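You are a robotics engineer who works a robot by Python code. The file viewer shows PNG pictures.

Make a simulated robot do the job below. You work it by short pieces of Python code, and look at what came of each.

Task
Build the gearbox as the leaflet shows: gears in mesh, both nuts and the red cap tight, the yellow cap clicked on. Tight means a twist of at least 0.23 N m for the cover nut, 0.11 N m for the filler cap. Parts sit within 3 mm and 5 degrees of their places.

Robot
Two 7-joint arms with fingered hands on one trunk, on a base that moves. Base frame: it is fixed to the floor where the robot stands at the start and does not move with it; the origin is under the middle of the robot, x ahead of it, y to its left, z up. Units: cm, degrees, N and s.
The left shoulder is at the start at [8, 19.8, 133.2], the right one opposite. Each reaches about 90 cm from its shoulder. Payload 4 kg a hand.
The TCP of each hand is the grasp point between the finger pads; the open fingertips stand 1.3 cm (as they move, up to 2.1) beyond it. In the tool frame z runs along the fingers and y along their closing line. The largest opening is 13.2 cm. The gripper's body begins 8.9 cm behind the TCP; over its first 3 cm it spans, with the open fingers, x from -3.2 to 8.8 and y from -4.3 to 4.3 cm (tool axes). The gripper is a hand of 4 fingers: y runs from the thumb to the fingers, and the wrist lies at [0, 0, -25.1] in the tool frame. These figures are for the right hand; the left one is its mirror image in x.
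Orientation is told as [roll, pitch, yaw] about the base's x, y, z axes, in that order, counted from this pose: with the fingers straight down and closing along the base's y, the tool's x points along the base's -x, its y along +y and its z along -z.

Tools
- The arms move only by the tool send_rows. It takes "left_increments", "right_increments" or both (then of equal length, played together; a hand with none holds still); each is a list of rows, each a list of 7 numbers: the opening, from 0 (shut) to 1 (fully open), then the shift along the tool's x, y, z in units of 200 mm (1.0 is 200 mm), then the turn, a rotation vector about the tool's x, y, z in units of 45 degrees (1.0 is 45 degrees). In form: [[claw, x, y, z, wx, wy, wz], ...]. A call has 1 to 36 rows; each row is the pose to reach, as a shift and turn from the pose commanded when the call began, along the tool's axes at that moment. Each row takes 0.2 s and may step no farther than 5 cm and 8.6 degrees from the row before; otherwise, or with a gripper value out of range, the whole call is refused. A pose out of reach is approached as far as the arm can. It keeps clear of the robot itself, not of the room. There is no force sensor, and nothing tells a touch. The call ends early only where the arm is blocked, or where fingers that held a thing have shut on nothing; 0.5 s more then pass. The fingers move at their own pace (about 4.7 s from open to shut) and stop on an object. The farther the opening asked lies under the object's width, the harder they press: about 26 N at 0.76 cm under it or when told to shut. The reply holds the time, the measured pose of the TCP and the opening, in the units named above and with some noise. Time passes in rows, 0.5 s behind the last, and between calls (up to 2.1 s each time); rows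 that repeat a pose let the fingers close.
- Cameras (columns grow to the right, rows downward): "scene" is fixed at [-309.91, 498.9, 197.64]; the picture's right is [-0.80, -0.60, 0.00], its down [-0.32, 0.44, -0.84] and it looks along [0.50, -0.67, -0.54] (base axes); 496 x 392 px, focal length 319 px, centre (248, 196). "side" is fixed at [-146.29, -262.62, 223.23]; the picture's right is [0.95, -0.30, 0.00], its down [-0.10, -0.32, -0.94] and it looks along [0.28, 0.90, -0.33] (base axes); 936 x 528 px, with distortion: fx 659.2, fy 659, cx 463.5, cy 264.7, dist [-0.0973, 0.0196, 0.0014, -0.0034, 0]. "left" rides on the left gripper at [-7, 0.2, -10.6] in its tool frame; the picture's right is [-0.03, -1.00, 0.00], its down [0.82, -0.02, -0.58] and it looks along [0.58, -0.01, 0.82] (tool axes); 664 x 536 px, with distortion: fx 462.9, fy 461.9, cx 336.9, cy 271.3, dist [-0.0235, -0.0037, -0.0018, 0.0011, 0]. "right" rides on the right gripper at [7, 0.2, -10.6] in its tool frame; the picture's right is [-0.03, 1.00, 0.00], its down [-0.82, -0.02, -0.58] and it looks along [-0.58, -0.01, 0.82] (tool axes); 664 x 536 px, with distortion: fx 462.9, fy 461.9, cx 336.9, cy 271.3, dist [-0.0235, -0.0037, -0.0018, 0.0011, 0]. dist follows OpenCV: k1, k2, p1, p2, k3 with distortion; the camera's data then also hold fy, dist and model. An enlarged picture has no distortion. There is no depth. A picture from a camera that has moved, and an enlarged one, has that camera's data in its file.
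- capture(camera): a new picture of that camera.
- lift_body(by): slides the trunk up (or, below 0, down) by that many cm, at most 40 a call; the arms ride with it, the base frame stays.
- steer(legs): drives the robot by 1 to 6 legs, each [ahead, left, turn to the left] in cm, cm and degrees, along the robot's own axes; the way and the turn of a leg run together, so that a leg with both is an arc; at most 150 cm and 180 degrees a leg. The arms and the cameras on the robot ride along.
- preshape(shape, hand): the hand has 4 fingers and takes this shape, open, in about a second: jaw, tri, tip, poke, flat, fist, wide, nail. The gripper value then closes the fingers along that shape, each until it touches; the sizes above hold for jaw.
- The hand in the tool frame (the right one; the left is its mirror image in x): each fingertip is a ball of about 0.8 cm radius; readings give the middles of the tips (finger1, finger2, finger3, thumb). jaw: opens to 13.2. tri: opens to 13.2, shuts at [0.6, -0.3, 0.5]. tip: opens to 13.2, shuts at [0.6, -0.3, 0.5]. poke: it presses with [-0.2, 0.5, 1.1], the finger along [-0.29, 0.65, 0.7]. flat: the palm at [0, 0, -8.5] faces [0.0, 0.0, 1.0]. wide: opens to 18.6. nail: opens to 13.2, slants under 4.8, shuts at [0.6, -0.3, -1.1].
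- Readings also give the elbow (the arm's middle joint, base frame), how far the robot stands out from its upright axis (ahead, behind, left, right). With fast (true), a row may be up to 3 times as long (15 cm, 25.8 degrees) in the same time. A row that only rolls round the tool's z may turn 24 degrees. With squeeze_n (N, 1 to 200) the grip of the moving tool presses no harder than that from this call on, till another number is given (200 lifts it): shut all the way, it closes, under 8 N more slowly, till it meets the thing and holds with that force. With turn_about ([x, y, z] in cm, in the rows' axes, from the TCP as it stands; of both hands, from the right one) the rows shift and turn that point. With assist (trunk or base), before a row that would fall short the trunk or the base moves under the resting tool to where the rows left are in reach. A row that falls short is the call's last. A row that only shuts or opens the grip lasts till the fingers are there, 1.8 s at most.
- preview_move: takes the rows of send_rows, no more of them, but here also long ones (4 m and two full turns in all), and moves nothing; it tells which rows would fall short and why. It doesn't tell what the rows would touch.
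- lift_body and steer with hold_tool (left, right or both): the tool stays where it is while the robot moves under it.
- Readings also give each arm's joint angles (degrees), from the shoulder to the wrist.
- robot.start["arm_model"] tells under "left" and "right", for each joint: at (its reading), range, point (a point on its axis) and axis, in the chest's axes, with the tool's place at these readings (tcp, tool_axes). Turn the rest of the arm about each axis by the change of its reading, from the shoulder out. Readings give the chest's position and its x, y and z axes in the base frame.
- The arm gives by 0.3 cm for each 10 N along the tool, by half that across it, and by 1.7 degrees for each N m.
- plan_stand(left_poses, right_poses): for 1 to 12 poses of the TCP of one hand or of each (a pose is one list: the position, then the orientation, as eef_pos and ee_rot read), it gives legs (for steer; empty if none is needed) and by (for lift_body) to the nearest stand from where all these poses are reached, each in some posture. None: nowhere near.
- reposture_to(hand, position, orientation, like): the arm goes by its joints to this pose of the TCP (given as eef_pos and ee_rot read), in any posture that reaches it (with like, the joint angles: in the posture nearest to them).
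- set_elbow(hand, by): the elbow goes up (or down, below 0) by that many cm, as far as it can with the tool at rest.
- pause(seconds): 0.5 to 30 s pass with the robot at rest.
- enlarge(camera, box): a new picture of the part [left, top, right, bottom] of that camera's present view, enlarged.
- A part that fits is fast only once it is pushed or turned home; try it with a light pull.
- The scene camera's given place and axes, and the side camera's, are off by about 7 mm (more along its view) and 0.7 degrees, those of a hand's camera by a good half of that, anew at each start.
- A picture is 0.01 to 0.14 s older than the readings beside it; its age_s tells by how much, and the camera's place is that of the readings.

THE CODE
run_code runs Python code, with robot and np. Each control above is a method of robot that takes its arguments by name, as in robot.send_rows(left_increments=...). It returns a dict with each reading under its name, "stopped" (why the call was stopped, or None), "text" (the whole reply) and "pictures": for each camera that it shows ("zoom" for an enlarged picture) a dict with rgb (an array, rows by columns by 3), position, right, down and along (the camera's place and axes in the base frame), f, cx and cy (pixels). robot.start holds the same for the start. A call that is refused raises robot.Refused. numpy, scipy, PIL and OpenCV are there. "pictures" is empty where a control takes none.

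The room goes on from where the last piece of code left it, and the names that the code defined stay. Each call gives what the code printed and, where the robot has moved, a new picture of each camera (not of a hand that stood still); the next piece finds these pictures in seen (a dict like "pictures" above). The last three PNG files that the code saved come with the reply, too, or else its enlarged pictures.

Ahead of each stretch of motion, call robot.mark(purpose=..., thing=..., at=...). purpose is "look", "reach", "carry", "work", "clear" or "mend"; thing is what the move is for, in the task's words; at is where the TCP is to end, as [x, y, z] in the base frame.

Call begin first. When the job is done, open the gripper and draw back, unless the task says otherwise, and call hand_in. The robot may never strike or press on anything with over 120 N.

Request:
begin()

```text
The code runs in /workdir/runs/start0.
time_s: 0.0
left_eef_pos: [62.13, 21.84, 98.67]
left_ee_rot: [0.0, 0.0, -0.1]
left_width: 13.2
left_shape: jaw
left_fingertips: [[-1.81, 7.38, 0.5], [1.81, 7.47, 0.5], [1.84, -7.46, 0.46], [-1.84, -7.46, 0.47]]
left_joint angles: [2.1, 22.6, 60.4, 22.5, 49.4, -133.7, 137.3]
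left_elbow: [31.5, 20.49, 119.13]
right_eef_pos: [34.63, -17.66, 98.63]
right_ee_rot: [-0.1, 0.0, -0.1]
right_width: 13.2
right_shape: jaw
right_fingertips: [[1.74, 7.41, 0.51], [-1.88, 7.39, 0.51], [-1.69, -7.38, 0.4], [1.81, -7.43, 0.51]]
right_joint angles: [-4.6, -60.3, 94.2, 83.8, 107.2, 162.4, 21.8]
right_elbow: [5.82, -19.66, 112.91]
trunk travel left (down, up): [-74.1, 9.9]
robot x, y, heading: [-0.09, -0.09, -0.0]
stands out: [71.6, 27.5, 30.1, 27.5]
chest position: [0.45, 0.04, 133.06]
chest axes: [[1.0, 0.0, -0.002], [0.0, 1.0, -0.0001], [0.002, 0.0001, 1.0]]
at 0 s; pictures: scene, right, left, side
```

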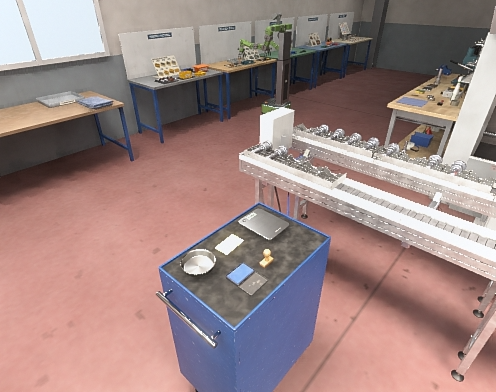

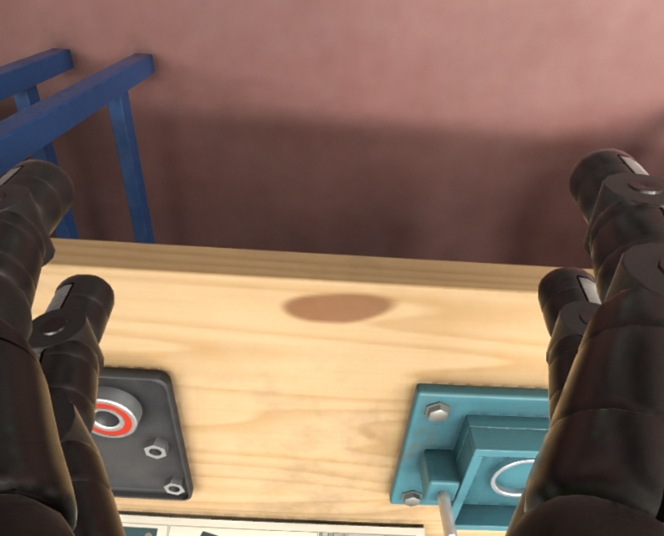

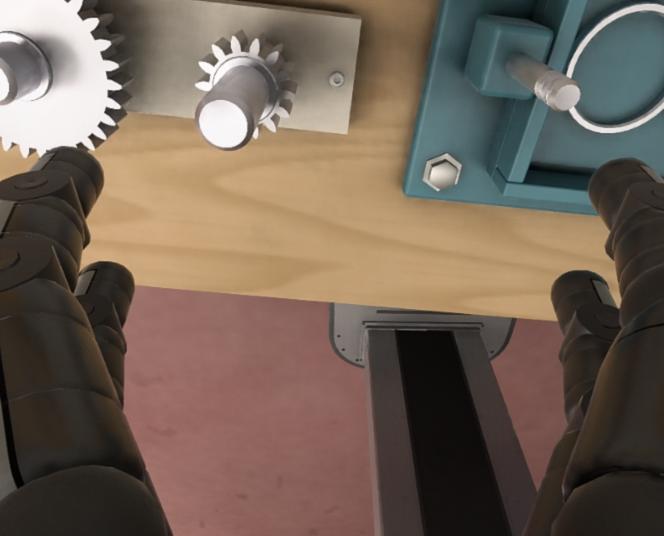

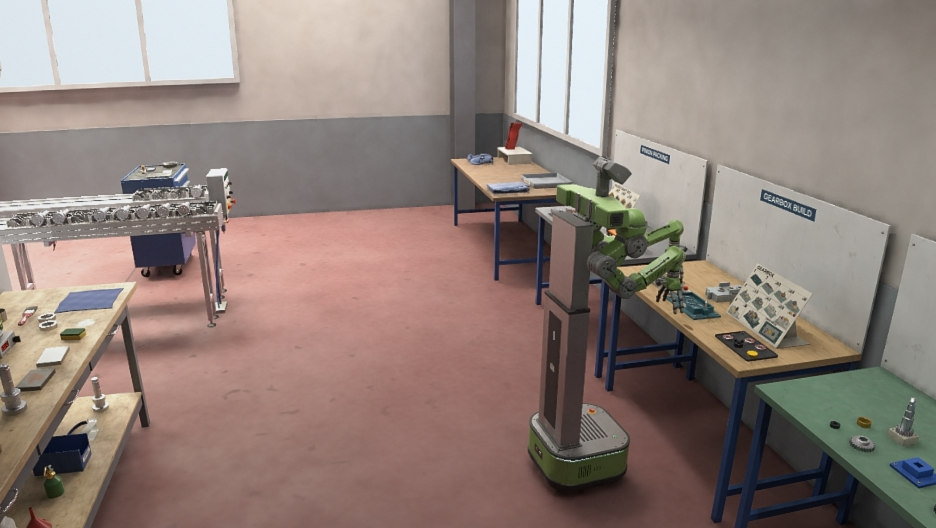

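```python
from PIL import Image
import cv2, json
def sv(p,name,scale=1):
    im=Image.fromarray(np.asarray(p['rgb']).astype('uint8'))
    if scale!=1: im=im.resize((int(im.width*scale),int(im.height*scale)),Image.LANCZOS)
    im.save(name)
print(robot.start.keys())
print(robot.start['arm_model'])
for k,v in robot.start['pictures'].items():
    print(k,{a:b for a,b in v.items() if a!='rgb'})
z1=robot.enlarge(camera='side',box=[720,255,820,355])
z2=robot.enlarge(camera='side',box=[640,240,800,370])
for i,z in enumerate([z1,z2]):
    p=z['pictures']['zoom']; print(p['rgb'].shape,{a:b for a,b in p.items() if a!='rgb'}); sv(p,f'z{i}.png')
```

```text
dict_keys(['stopped', 'text', 'time_s', 'left_eef_pos', 'left_ee_rot', 'left_width', 'left_shape', 'left_fingertips', 'left_joint angles', 'left_elbow', 'right_eef_pos', 'right_ee_rot', 'right_width', 'right_shape', 'right_fingertips', 'right_joint angles', 'right_elbow', 'trunk travel left (down, up)', 'robot x, y, heading', 'stands out', 'chest position', 'chest axes', 'pictures', 'arm_model'])
{'left': {'at': [2.11, 22.63, 60.42, 22.53, 49.44, -133.66, 137.33], 'range': [[-107.0, 107.0], [-66.0, 124.0], [-26.0, 95.0], [2.0, 147.0], [-164.0, 164.0], [-164.0, 164.0], [-172.0, 172.0]], 'point': [[7.71, 19.74, 10.04], [7.73, 19.74, 0.03], [14.22, 19.98, -15.46], [31.31, 20.61, -13.88], [41.68, 20.99, -14.7], [61.64, 21.73, -9.09], [61.66, 21.73, -16.09]], 'axis': [[-0.002, -0.0001, 1.0], [0.0369, -0.9993, 0.0], [0.0369, -0.9993, 0.0], [0.0369, -0.9993, 0.0], [-0.9621, -0.0355, -0.2705], [-0.6383, -0.587, 0.4981], [-0.0031, -0.0002, 1.0]], 'slides': [False, False, False, False, False, False, False], 'tcp': [61.72, 21.74, -34.23], 'tool_axes': [[-1.0, 0.0001, -0.0031], [0.0001, 1.0, 0.0002], [0.0031, 0.0002, -1.0]]}, 'right': {'at':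 [-4.57, -60.28, 94.21, 83.8, 107.23, 162.37, 21.8], 'range': [[-107.0, 107.0], [-66.0, 124.0], [-26.0, 95.0], [2.0, 147.0], [-164.0, 164.0], [-164.0, 164.0], [-172.0, 172.0]], 'point': [[7.71, -19.76, 10.03], [7.73, -19.76, 0.03], [-6.79, -20.92, -8.33], [5.56, -19.94, -20.23], [15.84, -19.12, -18.85], [34.13, -17.65, -9.16], [34.15, -17.65, -16.16]], 'axis': [[0.002, 0.0001, -1.0], [0.0797, -0.9968, 0.0001], [0.0797, -0.9968, 0.0001], [0.0797, -0.9968, 0.0001], [0.8814, 0.0705, 0.4671], [0.8055, 0.3217, -0.4977], [0.003, 0.0003, -1.0]], 'slides': [False, False, False, False, False, False, False], 'tcp': [34.21, -17.65, -34.29], 'tool_axes': [[-1.0, 0.0, -0.003], [0.0, 1.0, 0.0003], [0.003, 0.0003, -1.0]]}}
scene {'position': array([-309.91,  498.9 ,  197.64]), 'right': array([-0.8031, -0.5959,  0.    ]), 'down': array([-0.3235,  0.4359, -0.8398]), 'along': array([ 0.5004, -0.6745, -0.5428]), 'f': 319.4, 'cx': 248.0, 'cy': 196.0, 'age_s': 0.083}
right {'position': array([ 27.7 , -17.49, 109.35]), 'right': array([ 2.420e-02,  9.997e-01, -6.000e-04]), 'down': array([ 0.8165, -0.0195,  0.5771]), 'along': array([ 0.5769, -0.0146, -0.8167]), 'f': 462.9, 'cx': 336.9, 'cy': 271.3, 'fy': 461.9, 'dist': array([-0.0235, -0.0037, -0.0018,  0.0011,  0.    ]), 'model': 'radial', 'age_s': 0.098}
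left {'position': array([ 69.1 ,  21.97, 109.18]), 'right': array([ 0.0253, -0.9997,  0.0013]), 'down': array([-0.815 , -0.0199,  0.579 ]), 'along': array([-0.5789, -0.0157, -0.8153]), 'f': 462.9, 'cx': 336.9, 'cy': 271.3, 'fy': 461.9, 'dist': array([-0.0235, -0.0037, -0.0018,  0.0011,  0.    ]), 'model': 'radial', 'age_s': 0.105}
side {'position': array([-146.29, -262.62,  223.23]), 'right': array([ 0.955 , -0.2965,  0.    ]), 'down': array([-0.0988, -0.3185, -0.9428]), 'along': array([ 0.2795,  0.9004, -0.3334]), 'f': 659.2, 'cx': 463.5, 'cy': 264.7, 'fy': 659.0, 'dist': array([-0.0973,  0.0196,  0.0014, -0.0034,  0.    ]), 'model': 'radial', 'age_s': 0.077}
(526, 936, 3) {'position': array([-146.29, -262.62,  223.23]), 'right': array([ 0.955 , -0.2965,  0.    ]), 'down': array([-0.0988, -0.3185, -0.9428]), 'along': array([ 0.2795,  0.9004, -0.3334]), 'f': 3348.5, 'cx': -1135.2, 'cy': 52.6, 'age_s': 0.077}
(526, 936, 3) {'position': array([-146.29, -262.62,  223.23]), 'right': array([ 0.955 , -0.2965,  0.    ]), 'down': array([-0.0988, -0.3185, -0.9428]), 'along': array([ 0.2795,  0.9004, -0.3334]), 'f': 2583.7, 'cx': -563.4, 'cy': 100.7, 'age_s': 0.077}
at 0 s; pictures: z0.png, z1.png
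```

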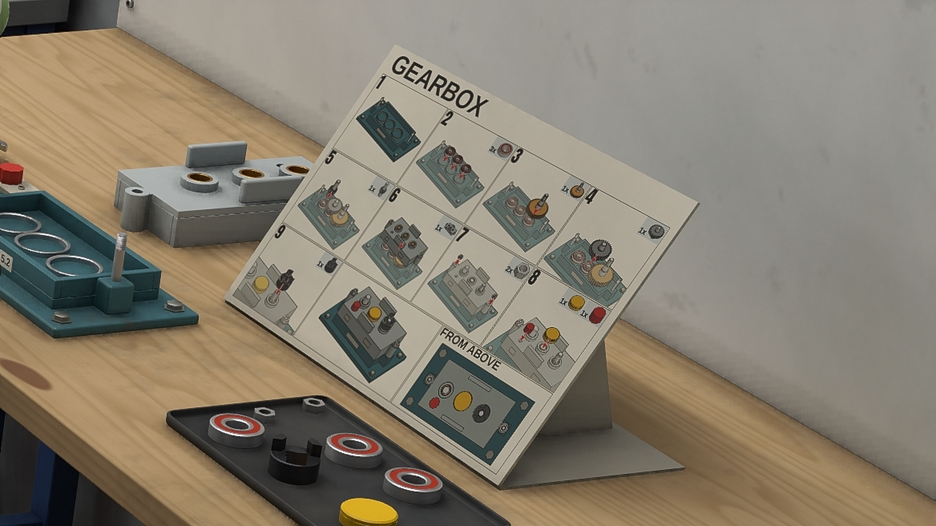

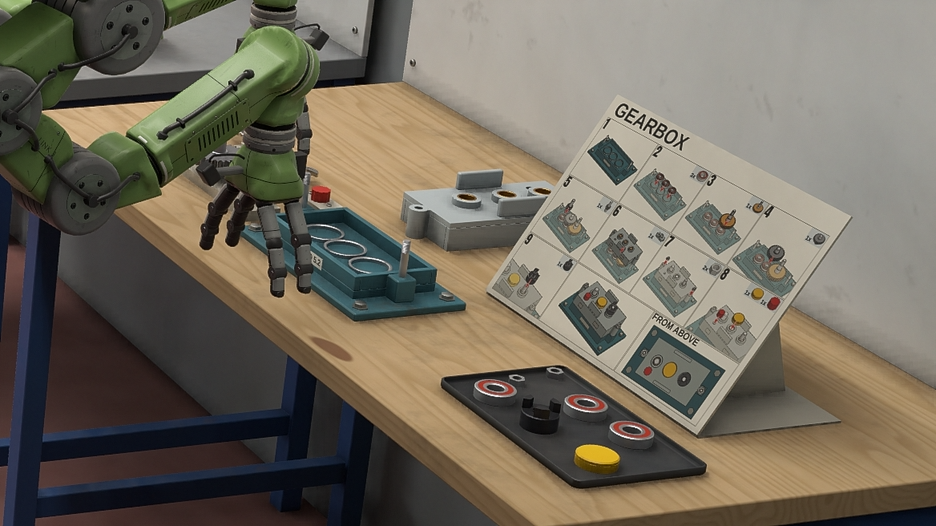

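```python
z1=robot.enlarge(camera='side',box=[720,262,820,350])
p=z1['pictures']['zoom']; print({a:b for a,b in p.items() if a!='rgb'}); sv(p,'z0.png',1.7)
ZS_leaf=p
z2=robot.enlarge(camera='scene',box=[205,20,290,85])
p=z2['pictures']['zoom']; print(p['rgb'].shape,{a:b for a,b in p.items() if a!='rgb'}); sv(p,'z1.png',2)
z3=robot.enlarge(camera='side',box=[640,255,760,322])
p=z3['pictures']['zoom']; print(p['rgb'].shape,{a:b for a,b in p.items() if a!='rgb'}); sv(p,'z2.png',1.5)
ZS_a=p
```

```text
{'position': array([-146.29, -262.62,  223.23]), 'right': array([ 0.955 , -0.2965,  0.    ]), 'down': array([-0.0988, -0.3185, -0.9428]), 'along': array([ 0.2795,  0.9004, -0.3334]), 'f': 3807.0, 'cx': -1354.3, 'cy': 17.6, 'age_s': 0.077}
(392, 496, 3) {'position': array([-309.91,  498.9 ,  197.64]), 'right': array([-0.8031, -0.5959,  0.    ]), 'down': array([-0.3235,  0.4359, -0.8398]), 'along': array([ 0.5004, -0.6745, -0.5428]), 'f': 1863.6, 'cx': 250.9, 'cy': 1033.4, 'age_s': 0.083}
(526, 936, 3) {'position': array([-146.29, -262.62,  223.23]), 'right': array([ 0.955 , -0.2965,  0.    ]), 'down': array([-0.0988, -0.3185, -0.9428]), 'along': array([ 0.2795,  0.9004, -0.3334]), 'f': 4901.7, 'cx': -1325.8, 'cy': 82.9, 'age_s': 0.077}
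at 0 s; pictures: z0.png, z1.png, z2.png
```

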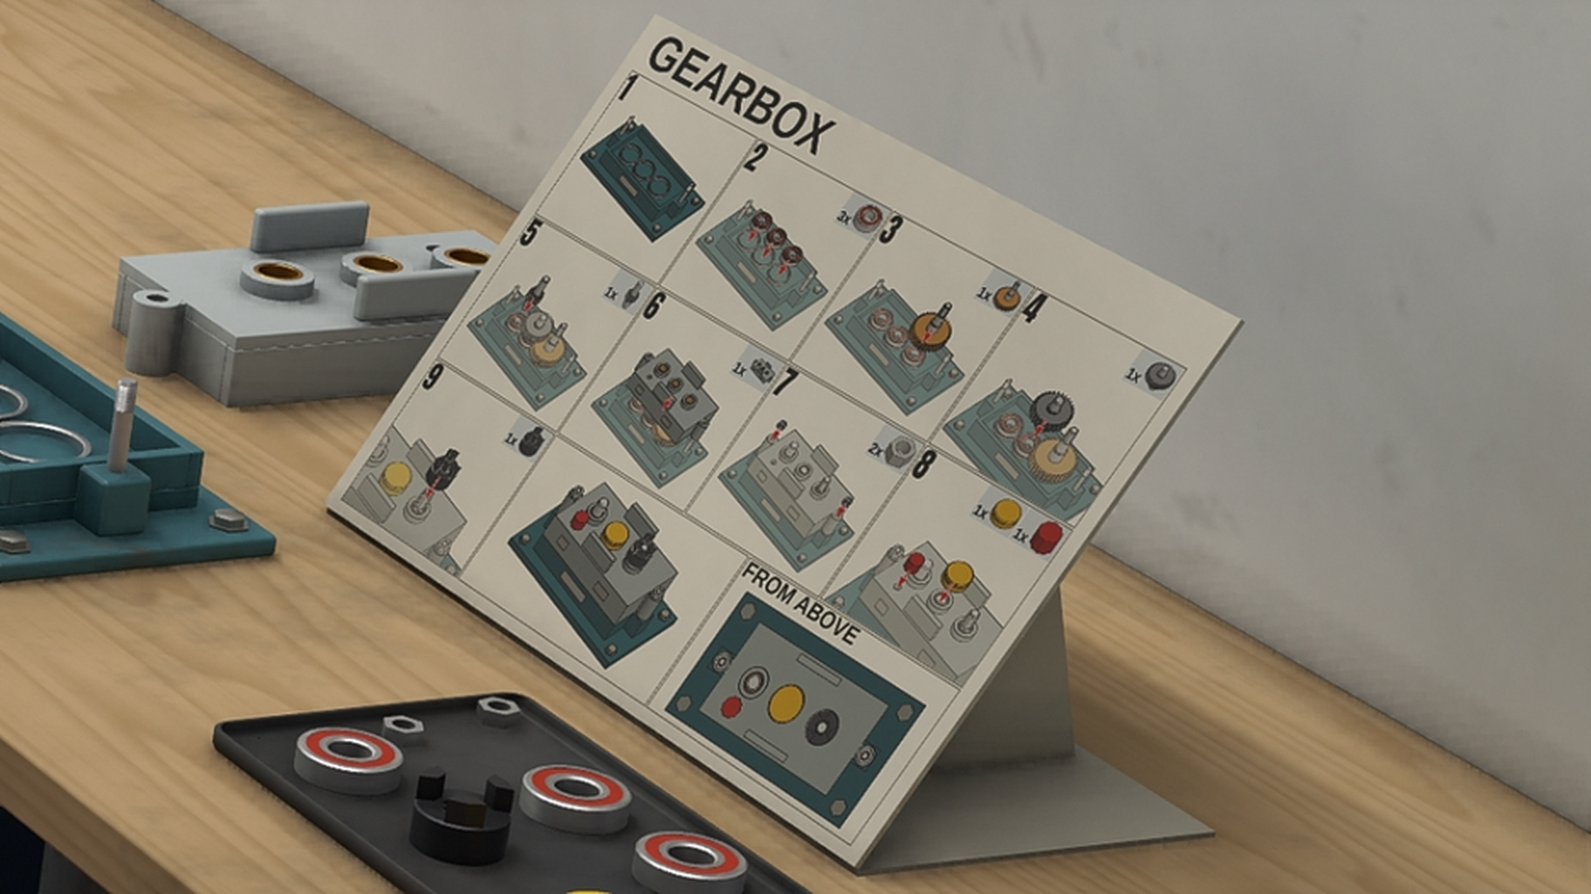

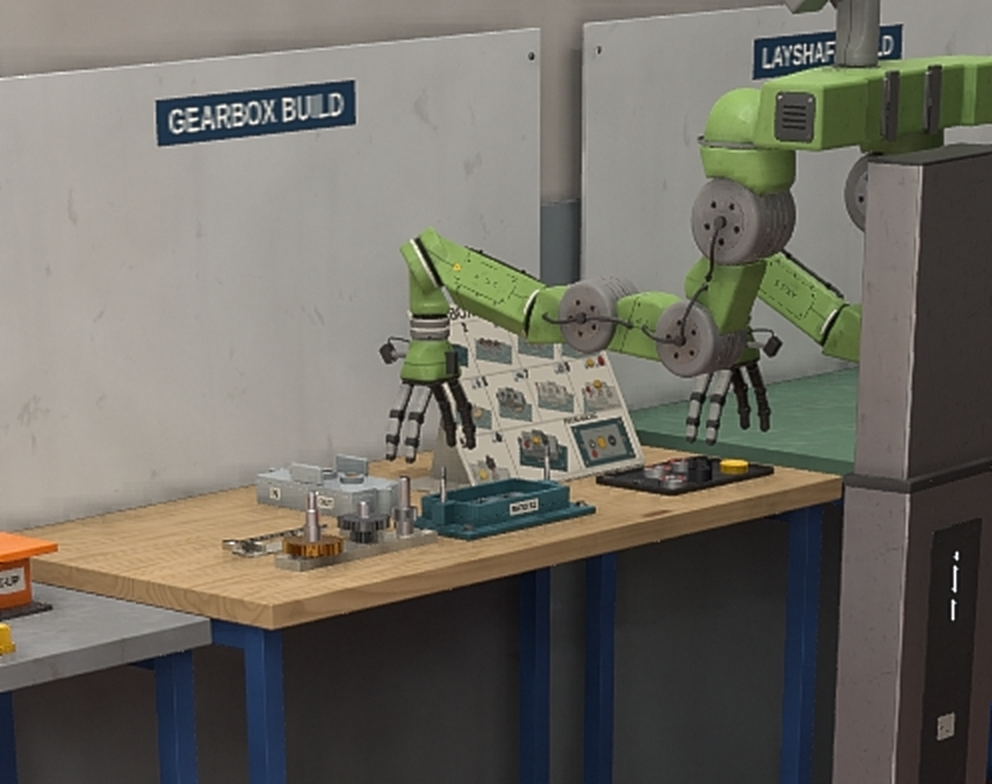

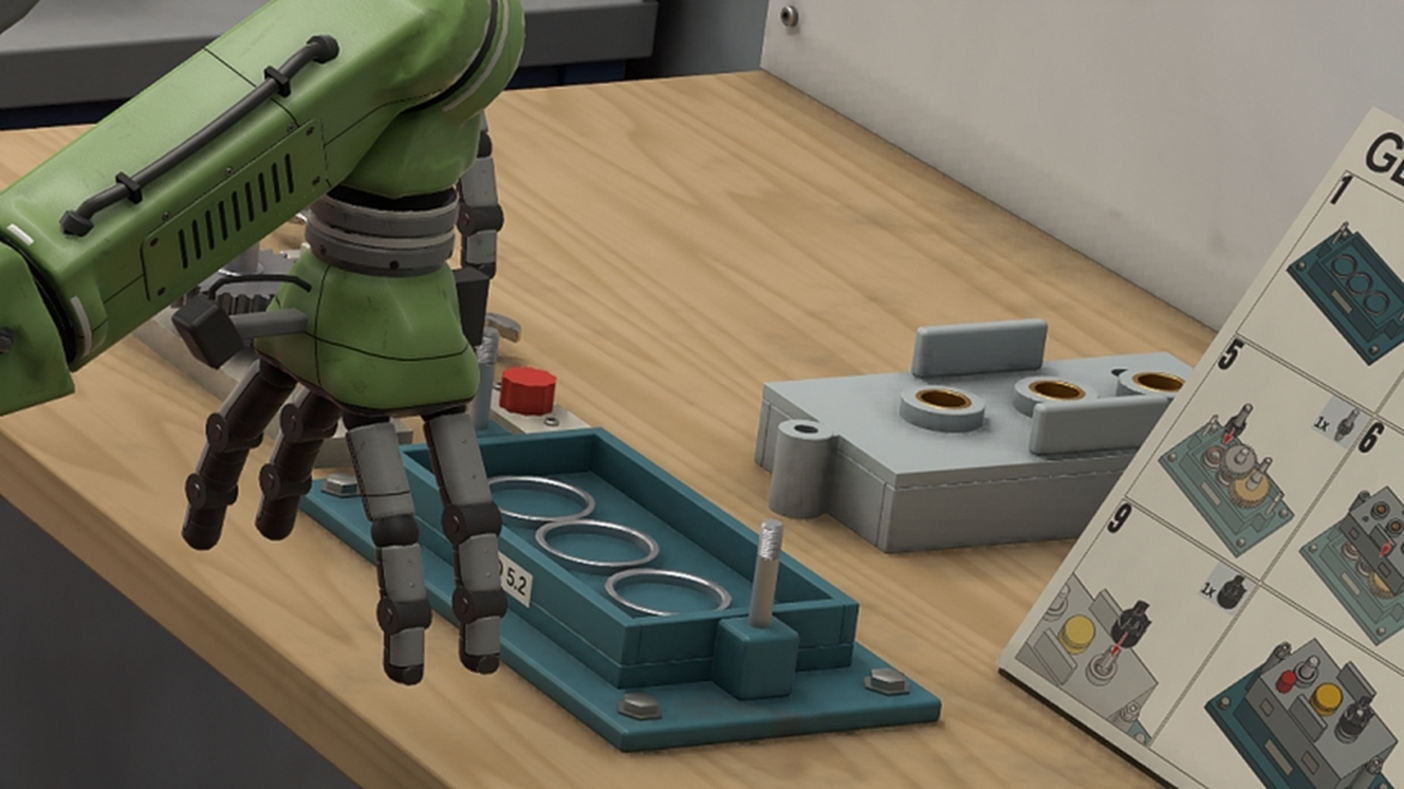

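```python
def zoom(cam,box):
    return robot.enlarge(camera=cam,box=[int(b) for b in box])['pictures']['zoom']
def ray(p,u,v):
    f=p['f']; fy=p.get('fy',f)
    if 'dist' in p and p['dist'] is not None:
        K=np.array([[f,0,p['cx']],[0,fy,p['cy']],[0,0,1]])
        xy=cv2.undistortPoints(np.array([[[u,v]]],dtype=np.float64),K,np.array(p['dist'],dtype=float))[0,0]
    else: xy=np.array([(u-p['cx'])/f,(v-p['cy'])/fy])
    d=np.array(p['right'])*xy[0]+np.array(p['down'])*xy[1]+np.array(p['along'])
    return np.array(p['position'],float),d/np.linalg.norm(d)
def onz(p,u,v,z):
    o,d=ray(p,u,v); return o+d*(z-o[2])/d[2]
def proj(p,P):
    P=np.atleast_2d(np.array(P,float))-np.array(p['position'])
    R=np.array([p['right'],p['down'],p['along']]); c=P@R.T
    x=c[:,0]/c[:,2]; y=c[:,1]/c[:,2]
    if 'dist' in p and p['dist'] is not None:
        k1,k2,p1,p2,k3=p['dist']; r2=x*x+y*y; s=1+k1*r2+k2*r2**2+k3*r2**3
        x,y=x*s+2*p1*x*y+p2*(r2+2*x*x), y*s+p1*(r2+2*y*y)+2*p2*x*y
    return np.stack([x*p['f']+p['cx'],y*p.get('fy',p['f'])+p['cy']],1)
def tri(obs):
    A=np.zeros((3,3));b=np.zeros(3);rs=[]
    for p,u,v in obs:
        o,d=ray(p,u,v);M=np.eye(3)-np.outer(d,d);A+=M;b+=M@o;rs.append((o,M))
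    P=np.linalg.solve(A,b)
    return P,[round(float(np.linalg.norm(M@(P-o))),2) for o,M in rs]
src=np.float32([[657,15],[1242,320],[862,868],[328,508]])/1.7
W,H=1800,1300
M=cv2.getPerspectiveTransform(src,np.float32([[0,0],[W,0],[W,H],[0,H]]))
acc=[]
for i in range(6):
    p=zoom('side',[720,262,820,350]); acc.append(p['rgb'].astype(np.float32))
im=np.mean(acc,0)
w=cv2.warpPerspective(im,M,(W,H),flags=cv2.INTER_LANCZOS4)
w=np.clip(w*1.4,0,255).astype('uint8')
Image.fromarray(w).save('leaf.png')
```

```text
at 0 s; pictures: leaf.png
```

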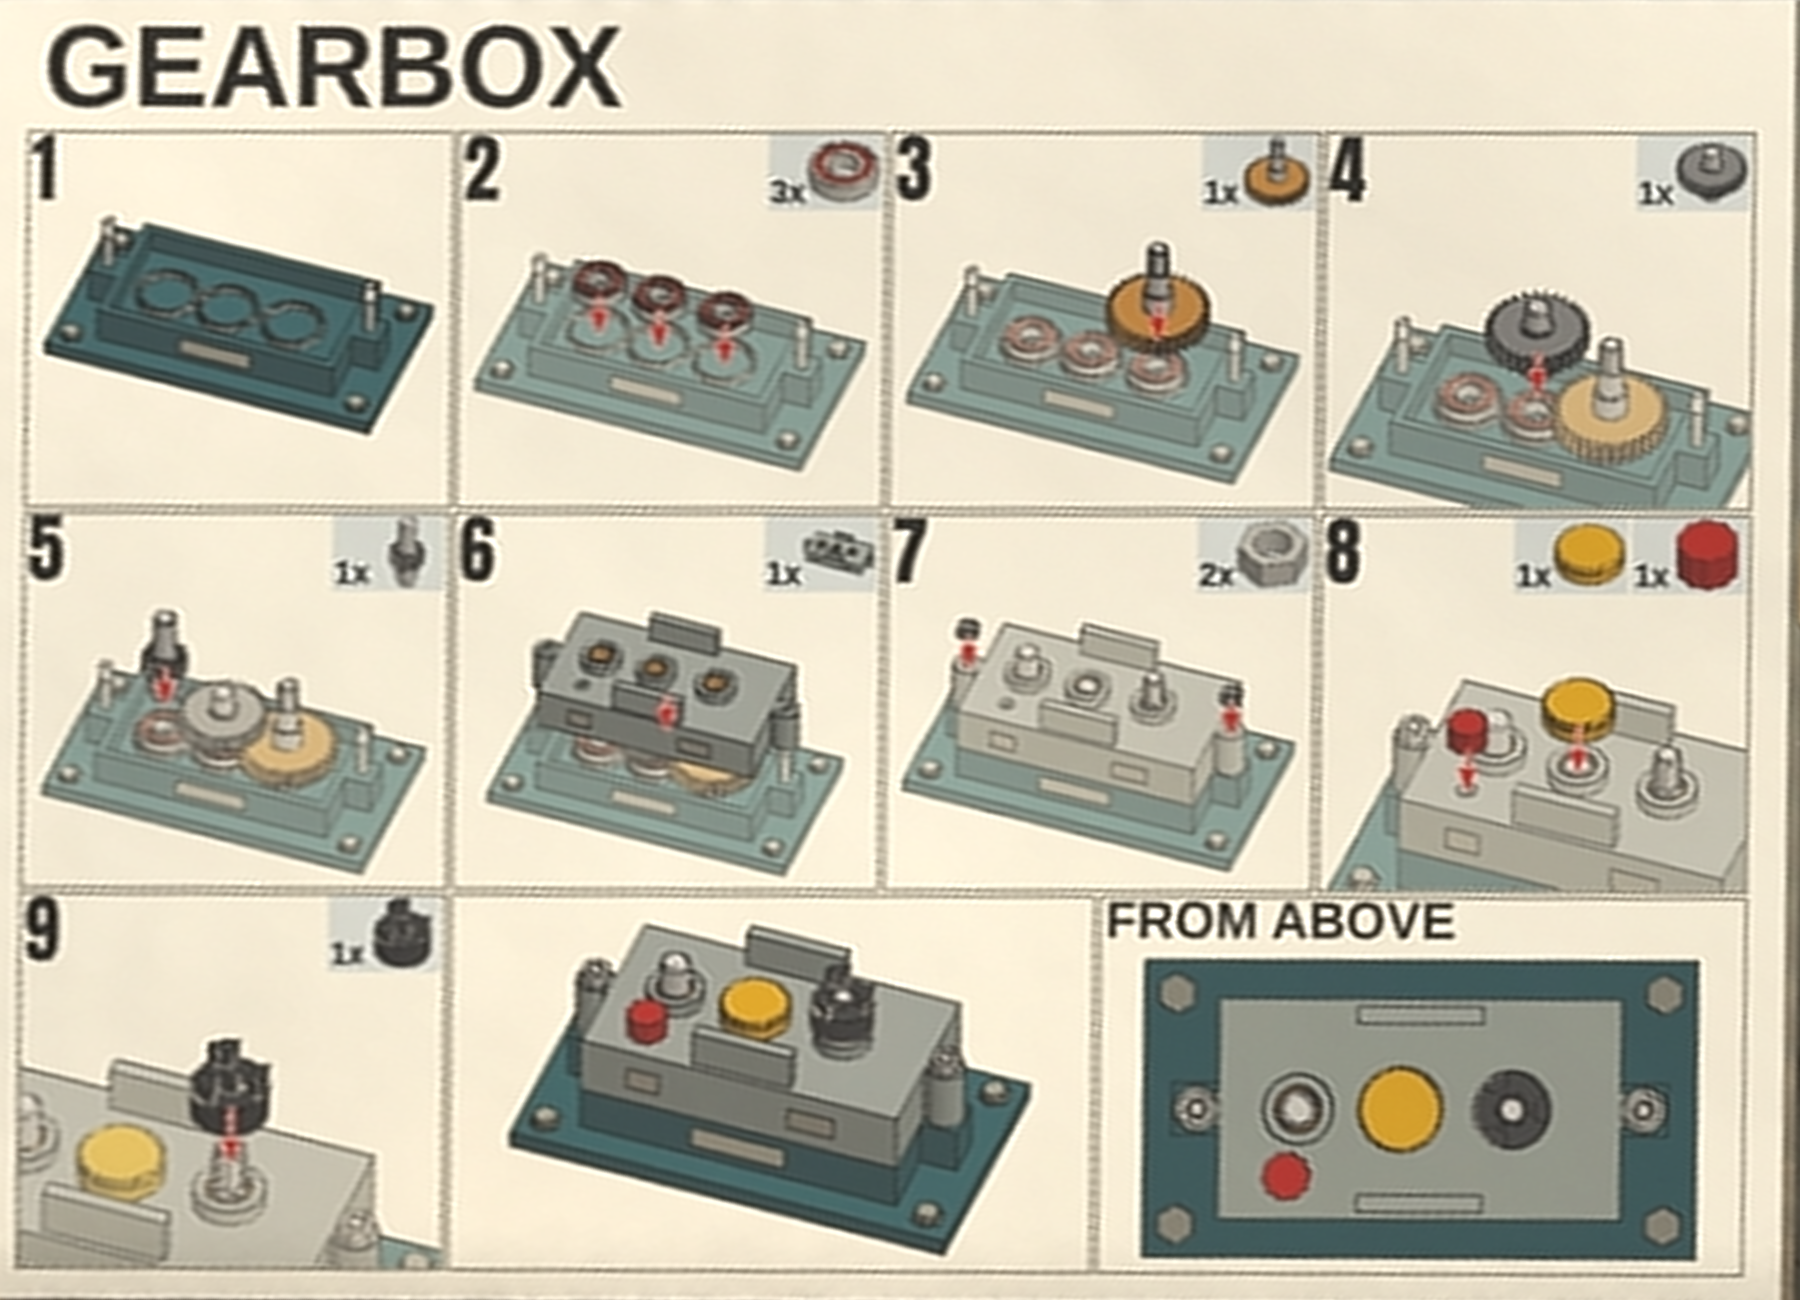

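```python
L0=robot.capture(camera='left')['pictures']['left']; R0=robot.capture(camera='right')['pictures']['right']
L0z=zoom('left',[0,0,664,536]);
La=zoom('left',[332,0,664,268]); Lb=zoom('left',[0,0,380,268])
Ra=zoom('right',[360,350,590,536]); Rb=zoom('right',[60,350,290,536])
def cat(ps,name,scale=1,rot=False):
    ims=[np.asarray(p['rgb'] if isinstance(p,dict) else p).astype('uint8') for p in ps]
    h=max(i.shape[0] for i in ims)
    ims=[np.pad(i,((0,h-i.shape[0]),(0,0),(0,0))) for i in ims]
    im=Image.fromarray(np.hstack(ims))
    if scale!=1: im=im.resize((int(im.width*scale),int(im.height*scale)),Image.LANCZOS)
    im.save(name)
cat([Lb,La],'a.png'); cat([Rb,Ra],'b.png')
SC=zoom('scene',[220,52,275,78]); sv(SC,'c.png',3)
for p in (La,Lb,Ra,Rb,SC): print(p['rgb'].shape,{a:b for a,b in p.items() if a!='rgb'})
```

```text
(536, 664, 3) {'position': array([ 69.1 ,  21.97, 109.18]), 'right': array([ 0.0253, -0.9997,  0.0013]), 'down': array([-0.815 , -0.0199,  0.579 ]), 'along': array([-0.5789, -0.0157, -0.8153]), 'f': 907.2, 'cx': 10.4, 'cy': 542.0, 'age_s': 0.105}
(536, 664, 3) {'position': array([ 69.1 ,  21.97, 109.18]), 'right': array([ 0.0253, -0.9997,  0.0013]), 'down': array([-0.815 , -0.0199,  0.579 ]), 'along': array([-0.5789, -0.0157, -0.8153]), 'f': 790.3, 'cx': 590.2, 'cy': 481.9, 'age_s': 0.105}
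(536, 664, 3) {'position': array([ 27.7 , -17.49, 109.35]), 'right': array([ 2.420e-02,  9.997e-01, -6.000e-04]), 'down': array([ 0.8165, -0.0195,  0.5771]), 'along': array([ 0.5769, -0.0146, -0.8167]), 'f': 1295.4, 'cx': -60.5, 'cy': -221.1, 'age_s': 0.098}
(536, 664, 3) {'position': array([ 27.7 , -17.49, 109.35]), 'right': array([ 2.420e-02,  9.997e-01, -6.000e-04]), 'down': array([ 0.8165, -0.0195,  0.5771]), 'along': array([ 0.5769, -0.0146, -0.8167]), 'f': 1286.9, 'cx': 791.5, 'cy': -219.9, 'age_s': 0.098}
(392, 496, 3) {'position': array([-309.91,  498.9 ,  197.64]), 'right': array([-0.8031, -0.5959,  0.    ]), 'down': array([-0.3235,  0.4359, -0.8398]), 'along': array([ 0.5004, -0.6745, -0.5428]), 'f': 2880.1, 'cx': 252.5, 'cy': 1377.4, 'age_s': 0.083}
at 0 s; pictures: a.png, b.png, c.png
```

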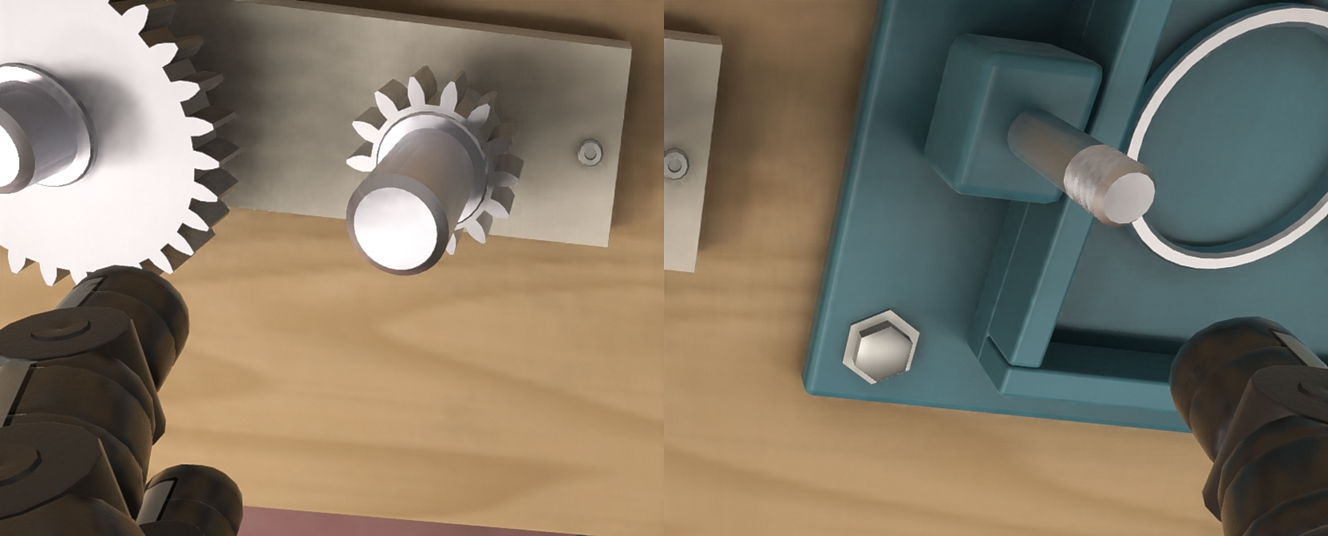

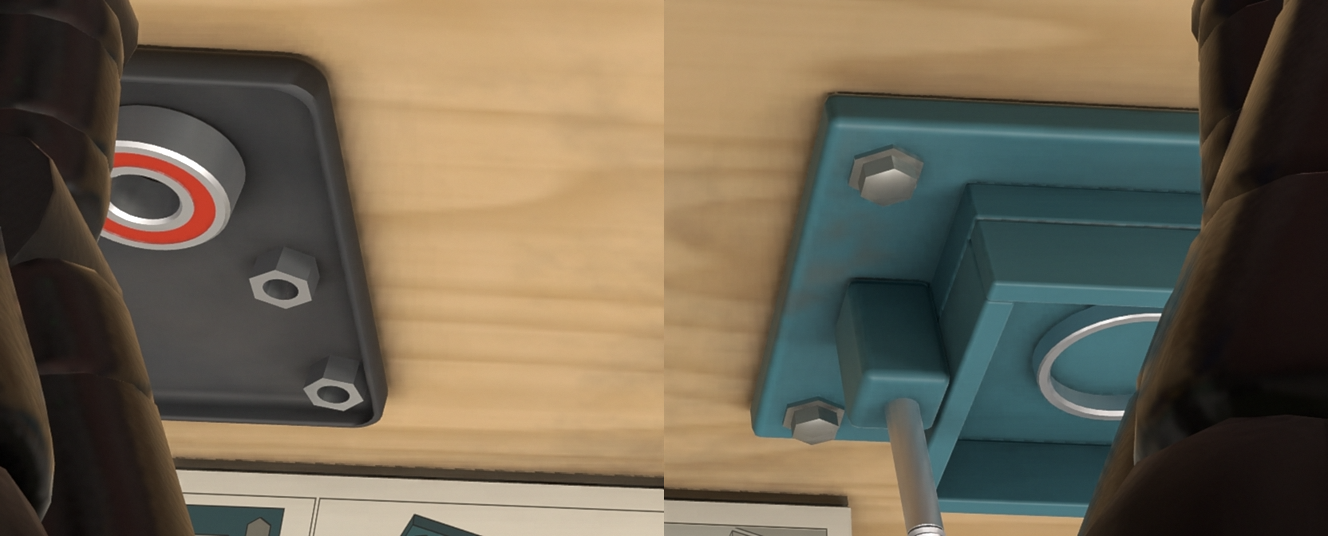

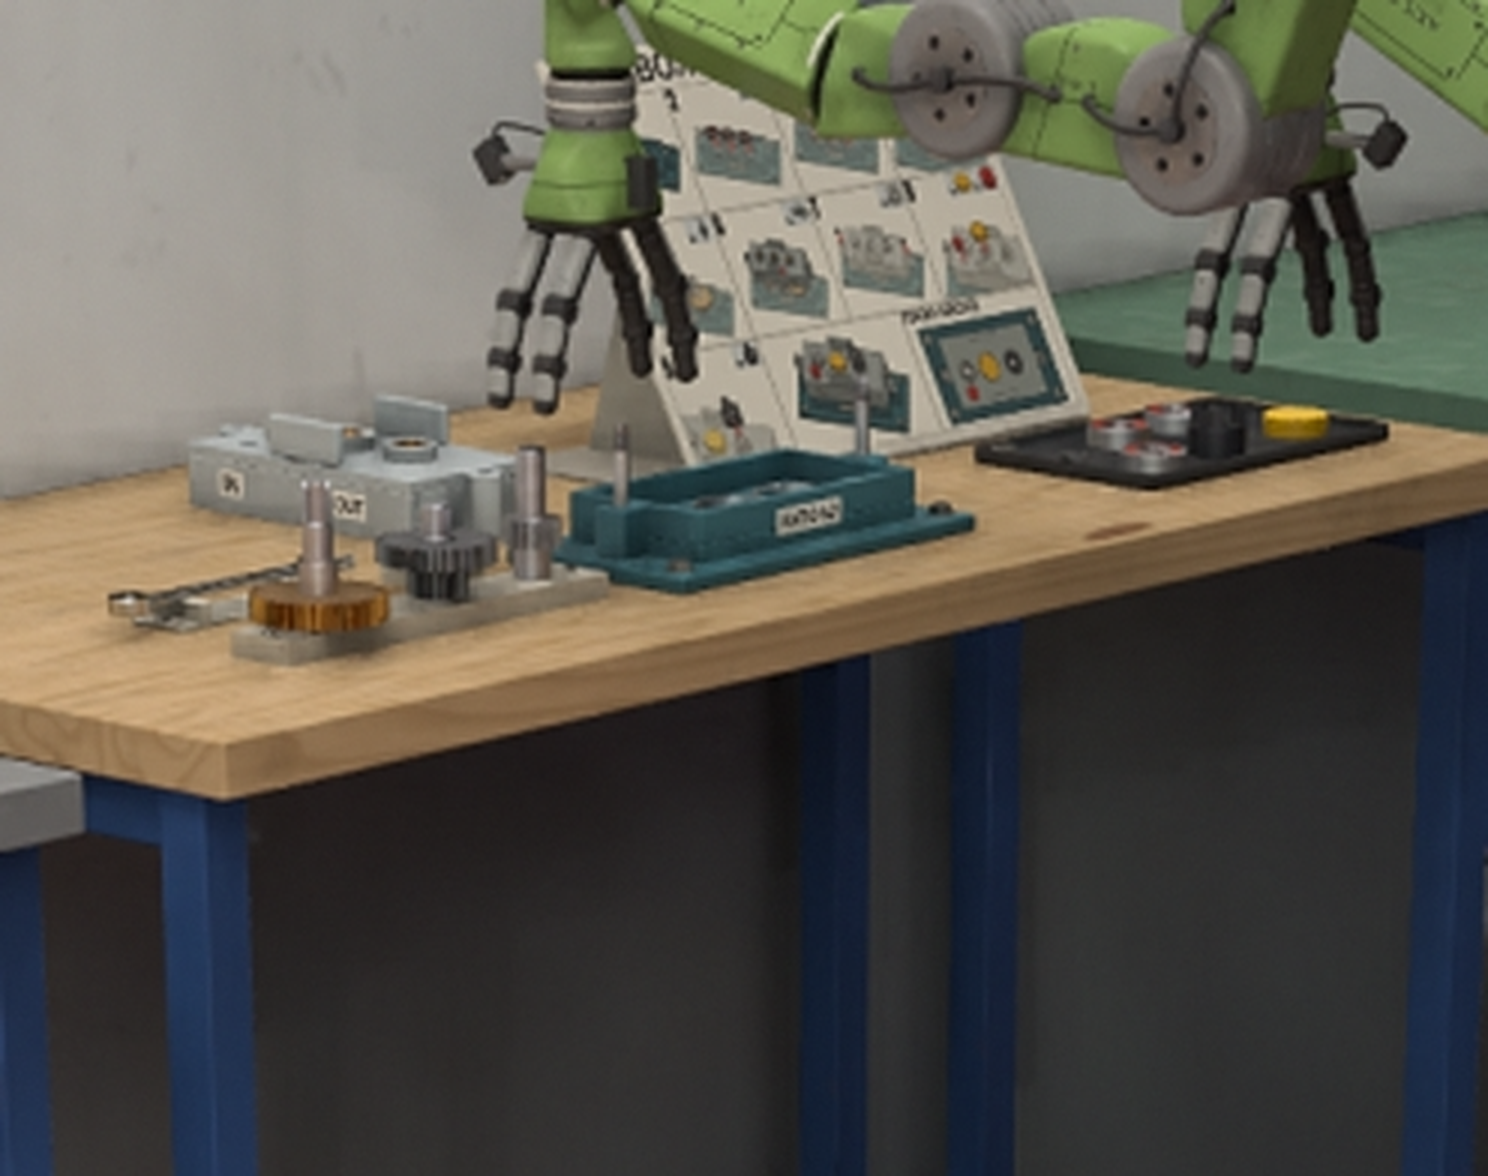

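```python
np.set_printoptions(precision=2,suppress=True)
print('studL',tri([(La,1129-664,197),(ZS_a,487/1.5,333/1.5),(SC,622/3,425/3)]))
print('studR',tri([(ZS_a,771/1.5,522/1.5),(SC,862/3,385/3)]))
print('boltFR',tri([(Ra,886-664,186),(ZS_a,641/1.5,700/1.5),(SC,940/3,505/3)]))
print('boltBR',tri([(Ra,815-664,430),(ZS_a,886/1.5,676/1.5)]))
print('boltFL',tri([(La,883-664,356),(ZS_a,342/1.5,479/1.5),(SC,680/3,562/3)]))
print('pin',tri([(Lb,396,228),(SC,531/3,448/3)]))
for z in (82,84,85,86,87):
    print(z,'edge L',onz(L0,140,286,z),onz(L0,550,320,z),'R',onz(R0,60,265,z),onz(R0,535,292,z))
```

```text
studL (array([63.57, 14.29, 94.92]), [1.98, 2.11, 2.6])
studR (array([ 60.  , -10.03,  95.26]), [2.27, 2.27])
boltFR (array([ 54.16, -10.97,  88.28]), [0.84, 1.67, 2.41])
boltBR (array([ 66.09, -12.1 ,  89.59]), [0.57, 0.57])
boltFL (array([57.52, 15.89, 87.32]), [1.91, 2.28, 2.53])
pin (array([62.59, 24.59, 93.5 ]), [1.79, 1.79])
82 edge L [48.09 36.   82.  ] [45.5   4.65 82.  ] R [ 46.01 -38.04  82.  ] [49.29 -3.18 82.  ]
84 edge L [49.64 34.97 84.  ] [47.24  5.92 84.  ] R [ 44.67 -36.54  84.  ] [47.71 -4.23 84.  ]
85 edge L [50.41 34.45 85.  ] [48.11  6.56 85.  ] R [ 44.   -35.79  85.  ] [46.92 -4.75 85.  ]
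86 edge L [51.18 33.93 86.  ] [48.97  7.2  86.  ] R [ 43.33 -35.03  86.  ] [46.13 -5.27 86.  ]
87 edge L [51.96 33.42 87.  ] [49.84  7.83 87.  ] R [ 42.66 -34.28  87.  ] [45.34 -5.8  87.  ]
at 0 s; pictures: none, as the robot has not moved
```

```python
from scipy.spatial.transform import Rotation as Rot
from scipy.optimize import least_squares
R0m=np.diag([-1.,1,-1])
def rpy2R(r): return Rot.from_euler('xyz',r,degrees=True).as_matrix()@R0m
def R2rpy(R): return Rot.from_matrix(R@R0m).as_euler('xyz',degrees=True)
S=robot.start
def tips(S,h): return np.array(S[h+'_eef_pos'])+np.array(S[h+'_fingertips'])@rpy2R(S[h+'_ee_rot']).T
tr=tips(S,'right'); tl=tips(S,'left'); print(tr,tl)
print(proj(ZS_a,tr)*1.5); print(proj(SC,tr)*3, proj(SC,tl)*3)
print(proj(R0,tr),proj(L0,tl))
```

```text
[[ 32.9  -10.25  98.11]
 [ 36.52 -10.27  98.11]
 [ 36.31 -25.04  98.24]
 [ 32.81 -25.09  98.13]] [[63.95 29.22 98.17]
 [60.33 29.31 98.17]
 [60.28 14.38 98.21]
 [63.96 14.38 98.2 ]]
[[230.66 582.53]
 [303.42 573.09]
 [503.68 702.95]
 [431.59 715.96]]
[[1184.03  347.26]
 [1138.89  341.49]
 [1266.02  308.88]
 [1309.83  315.89]] [[442.09 381.89]
 [485.31 388.08]
 [626.62 354.79]
 [582.14 349.07]]
[[617.34 180.64]
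 [578.54 289.71]
 [ 98.9  295.85]
 [ 57.34 190.37]] [[ 51.58 181.33]
 [ 87.56 291.56]
 [575.64 303.16]
 [620.83 194.36]]
at 0 s; pictures: none, as the robot has not moved
```

```python
CORR={}
def camR(p): return np.array([p['right'],p['down'],p['along']],float).T
def corr(p,name):
    q=dict(p); R=CORR[name]@camR(p); q['right'],q['down'],q['along']=R[:,0],R[:,1],R[:,2]; return q
def fitrot(p,P,uv):
    a=np.array([ray(p,*x)[1] for x in uv]).mean(0); b=(np.array(P)-p['position']); b=(b/np.linalg.norm(b,axis=1)[:,None]).mean(0)
    a/=np.linalg.norm(a); b/=np.linalg.norm(b)
    return Rot.from_rotvec(np.cross(a,b)).as_matrix()
CORR['side']=fitrot(ZS_a,tr,np.array([(201,532),(275,522),(480,655),(404,665)])/1.5)
CORR['scene']=fitrot(SC,np.vstack([tr,tl]),np.array([(1243,360),(1198,355),(1320,325),(1366,330),(500,397),(545,402),(683,370),(640,366)])/3)
Sa=corr(ZS_a,'side'); Sc=corr(SC,'scene'); Sl=corr(ZS_leaf,'side')
print('studL',tri([(La,1129-664,197),(Sa,487/1.5,333/1.5),(Sc,622/3,425/3)]))
print('studR',tri([(Sa,771/1.5,522/1.5),(Sc,862/3,385/3)]))
print('boltFR',tri([(Ra,886-664,186),(Sa,641/1.5,700/1.5),(Sc,940/3,505/3)]))
print('boltBR',tri([(Ra,815-664,430),(Sa,886/1.5,676/1.5)]))
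print('boltFL',tri([(La,883-664,356),(Sa,342/1.5,479/1.5),(Sc,680/3,562/3)]))
print('pin',tri([(Lb,396,228),(Sc,531/3,448/3)]))
print('nut1',tri([(Rb,281,289),(Sl,402/1.7,724/1.7)]))
print('nut2',tri([(Rb,334,394),(Sl,498/1.7,705/1.7)]))
print('b1',tri([(Rb,148,198),(Sl,349/1.7,749/1.7)]))
print('plate corner FR',tri([(Ra,826-664,118),(Sa,620/1.5,737/1.5)]))
print('plate corner FR bottom',tri([(Ra,830-664,94),(Sa,620/1.5,753/1.5)]))
print('knot',tri([(R0,338,307),(corr(z1['pictures']['zoom'],'side'),0,0)]))
St=corr(zoom('side',[700,310,800,370]),'side'); sv(St,'a.png',1.7)
Sc2=corr(zoom('scene',[218,55,250,75]),'scene'); sv(Sc2,'b.png',2.5)
```

```text
studL (array([65.31, 14.65, 94.29]), [0.1, 0.1, 0.07])
studR (array([63.25, -9.2 , 94.08]), [0.24, 0.24])
boltFR (array([ 57.13, -10.27,  86.83]), [0.32, 0.29, 0.16])
boltBR (array([ 68.68, -11.76,  87.33]), [0.21, 0.21])
boltFL (array([59.28, 16.24, 86.76]), [0.1, 0.1, 0.03])
pin (array([64.39, 25.45, 94.51]), [0.03, 0.03])
nut1 (array([ 61.84, -33.6 ,  86.59]), [0.16, 0.16])
nut2 (array([ 67.58, -33.32,  86.63]), [0.16, 0.16])
b1 (array([ 56.92, -35.87,  87.03]), [0.14, 0.14])
plate corner FR (array([ 54.48, -12.3 ,  86.54]), [0.3, 0.3])
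plate corner FR bottom (array([ 54.77, -12.03,  85.55]), [0.24, 0.24])
knot (array([ 34.18, -20.56, 116.16]), [9.83, 9.83])
at 0 s; pictures: a.png, b.png
```

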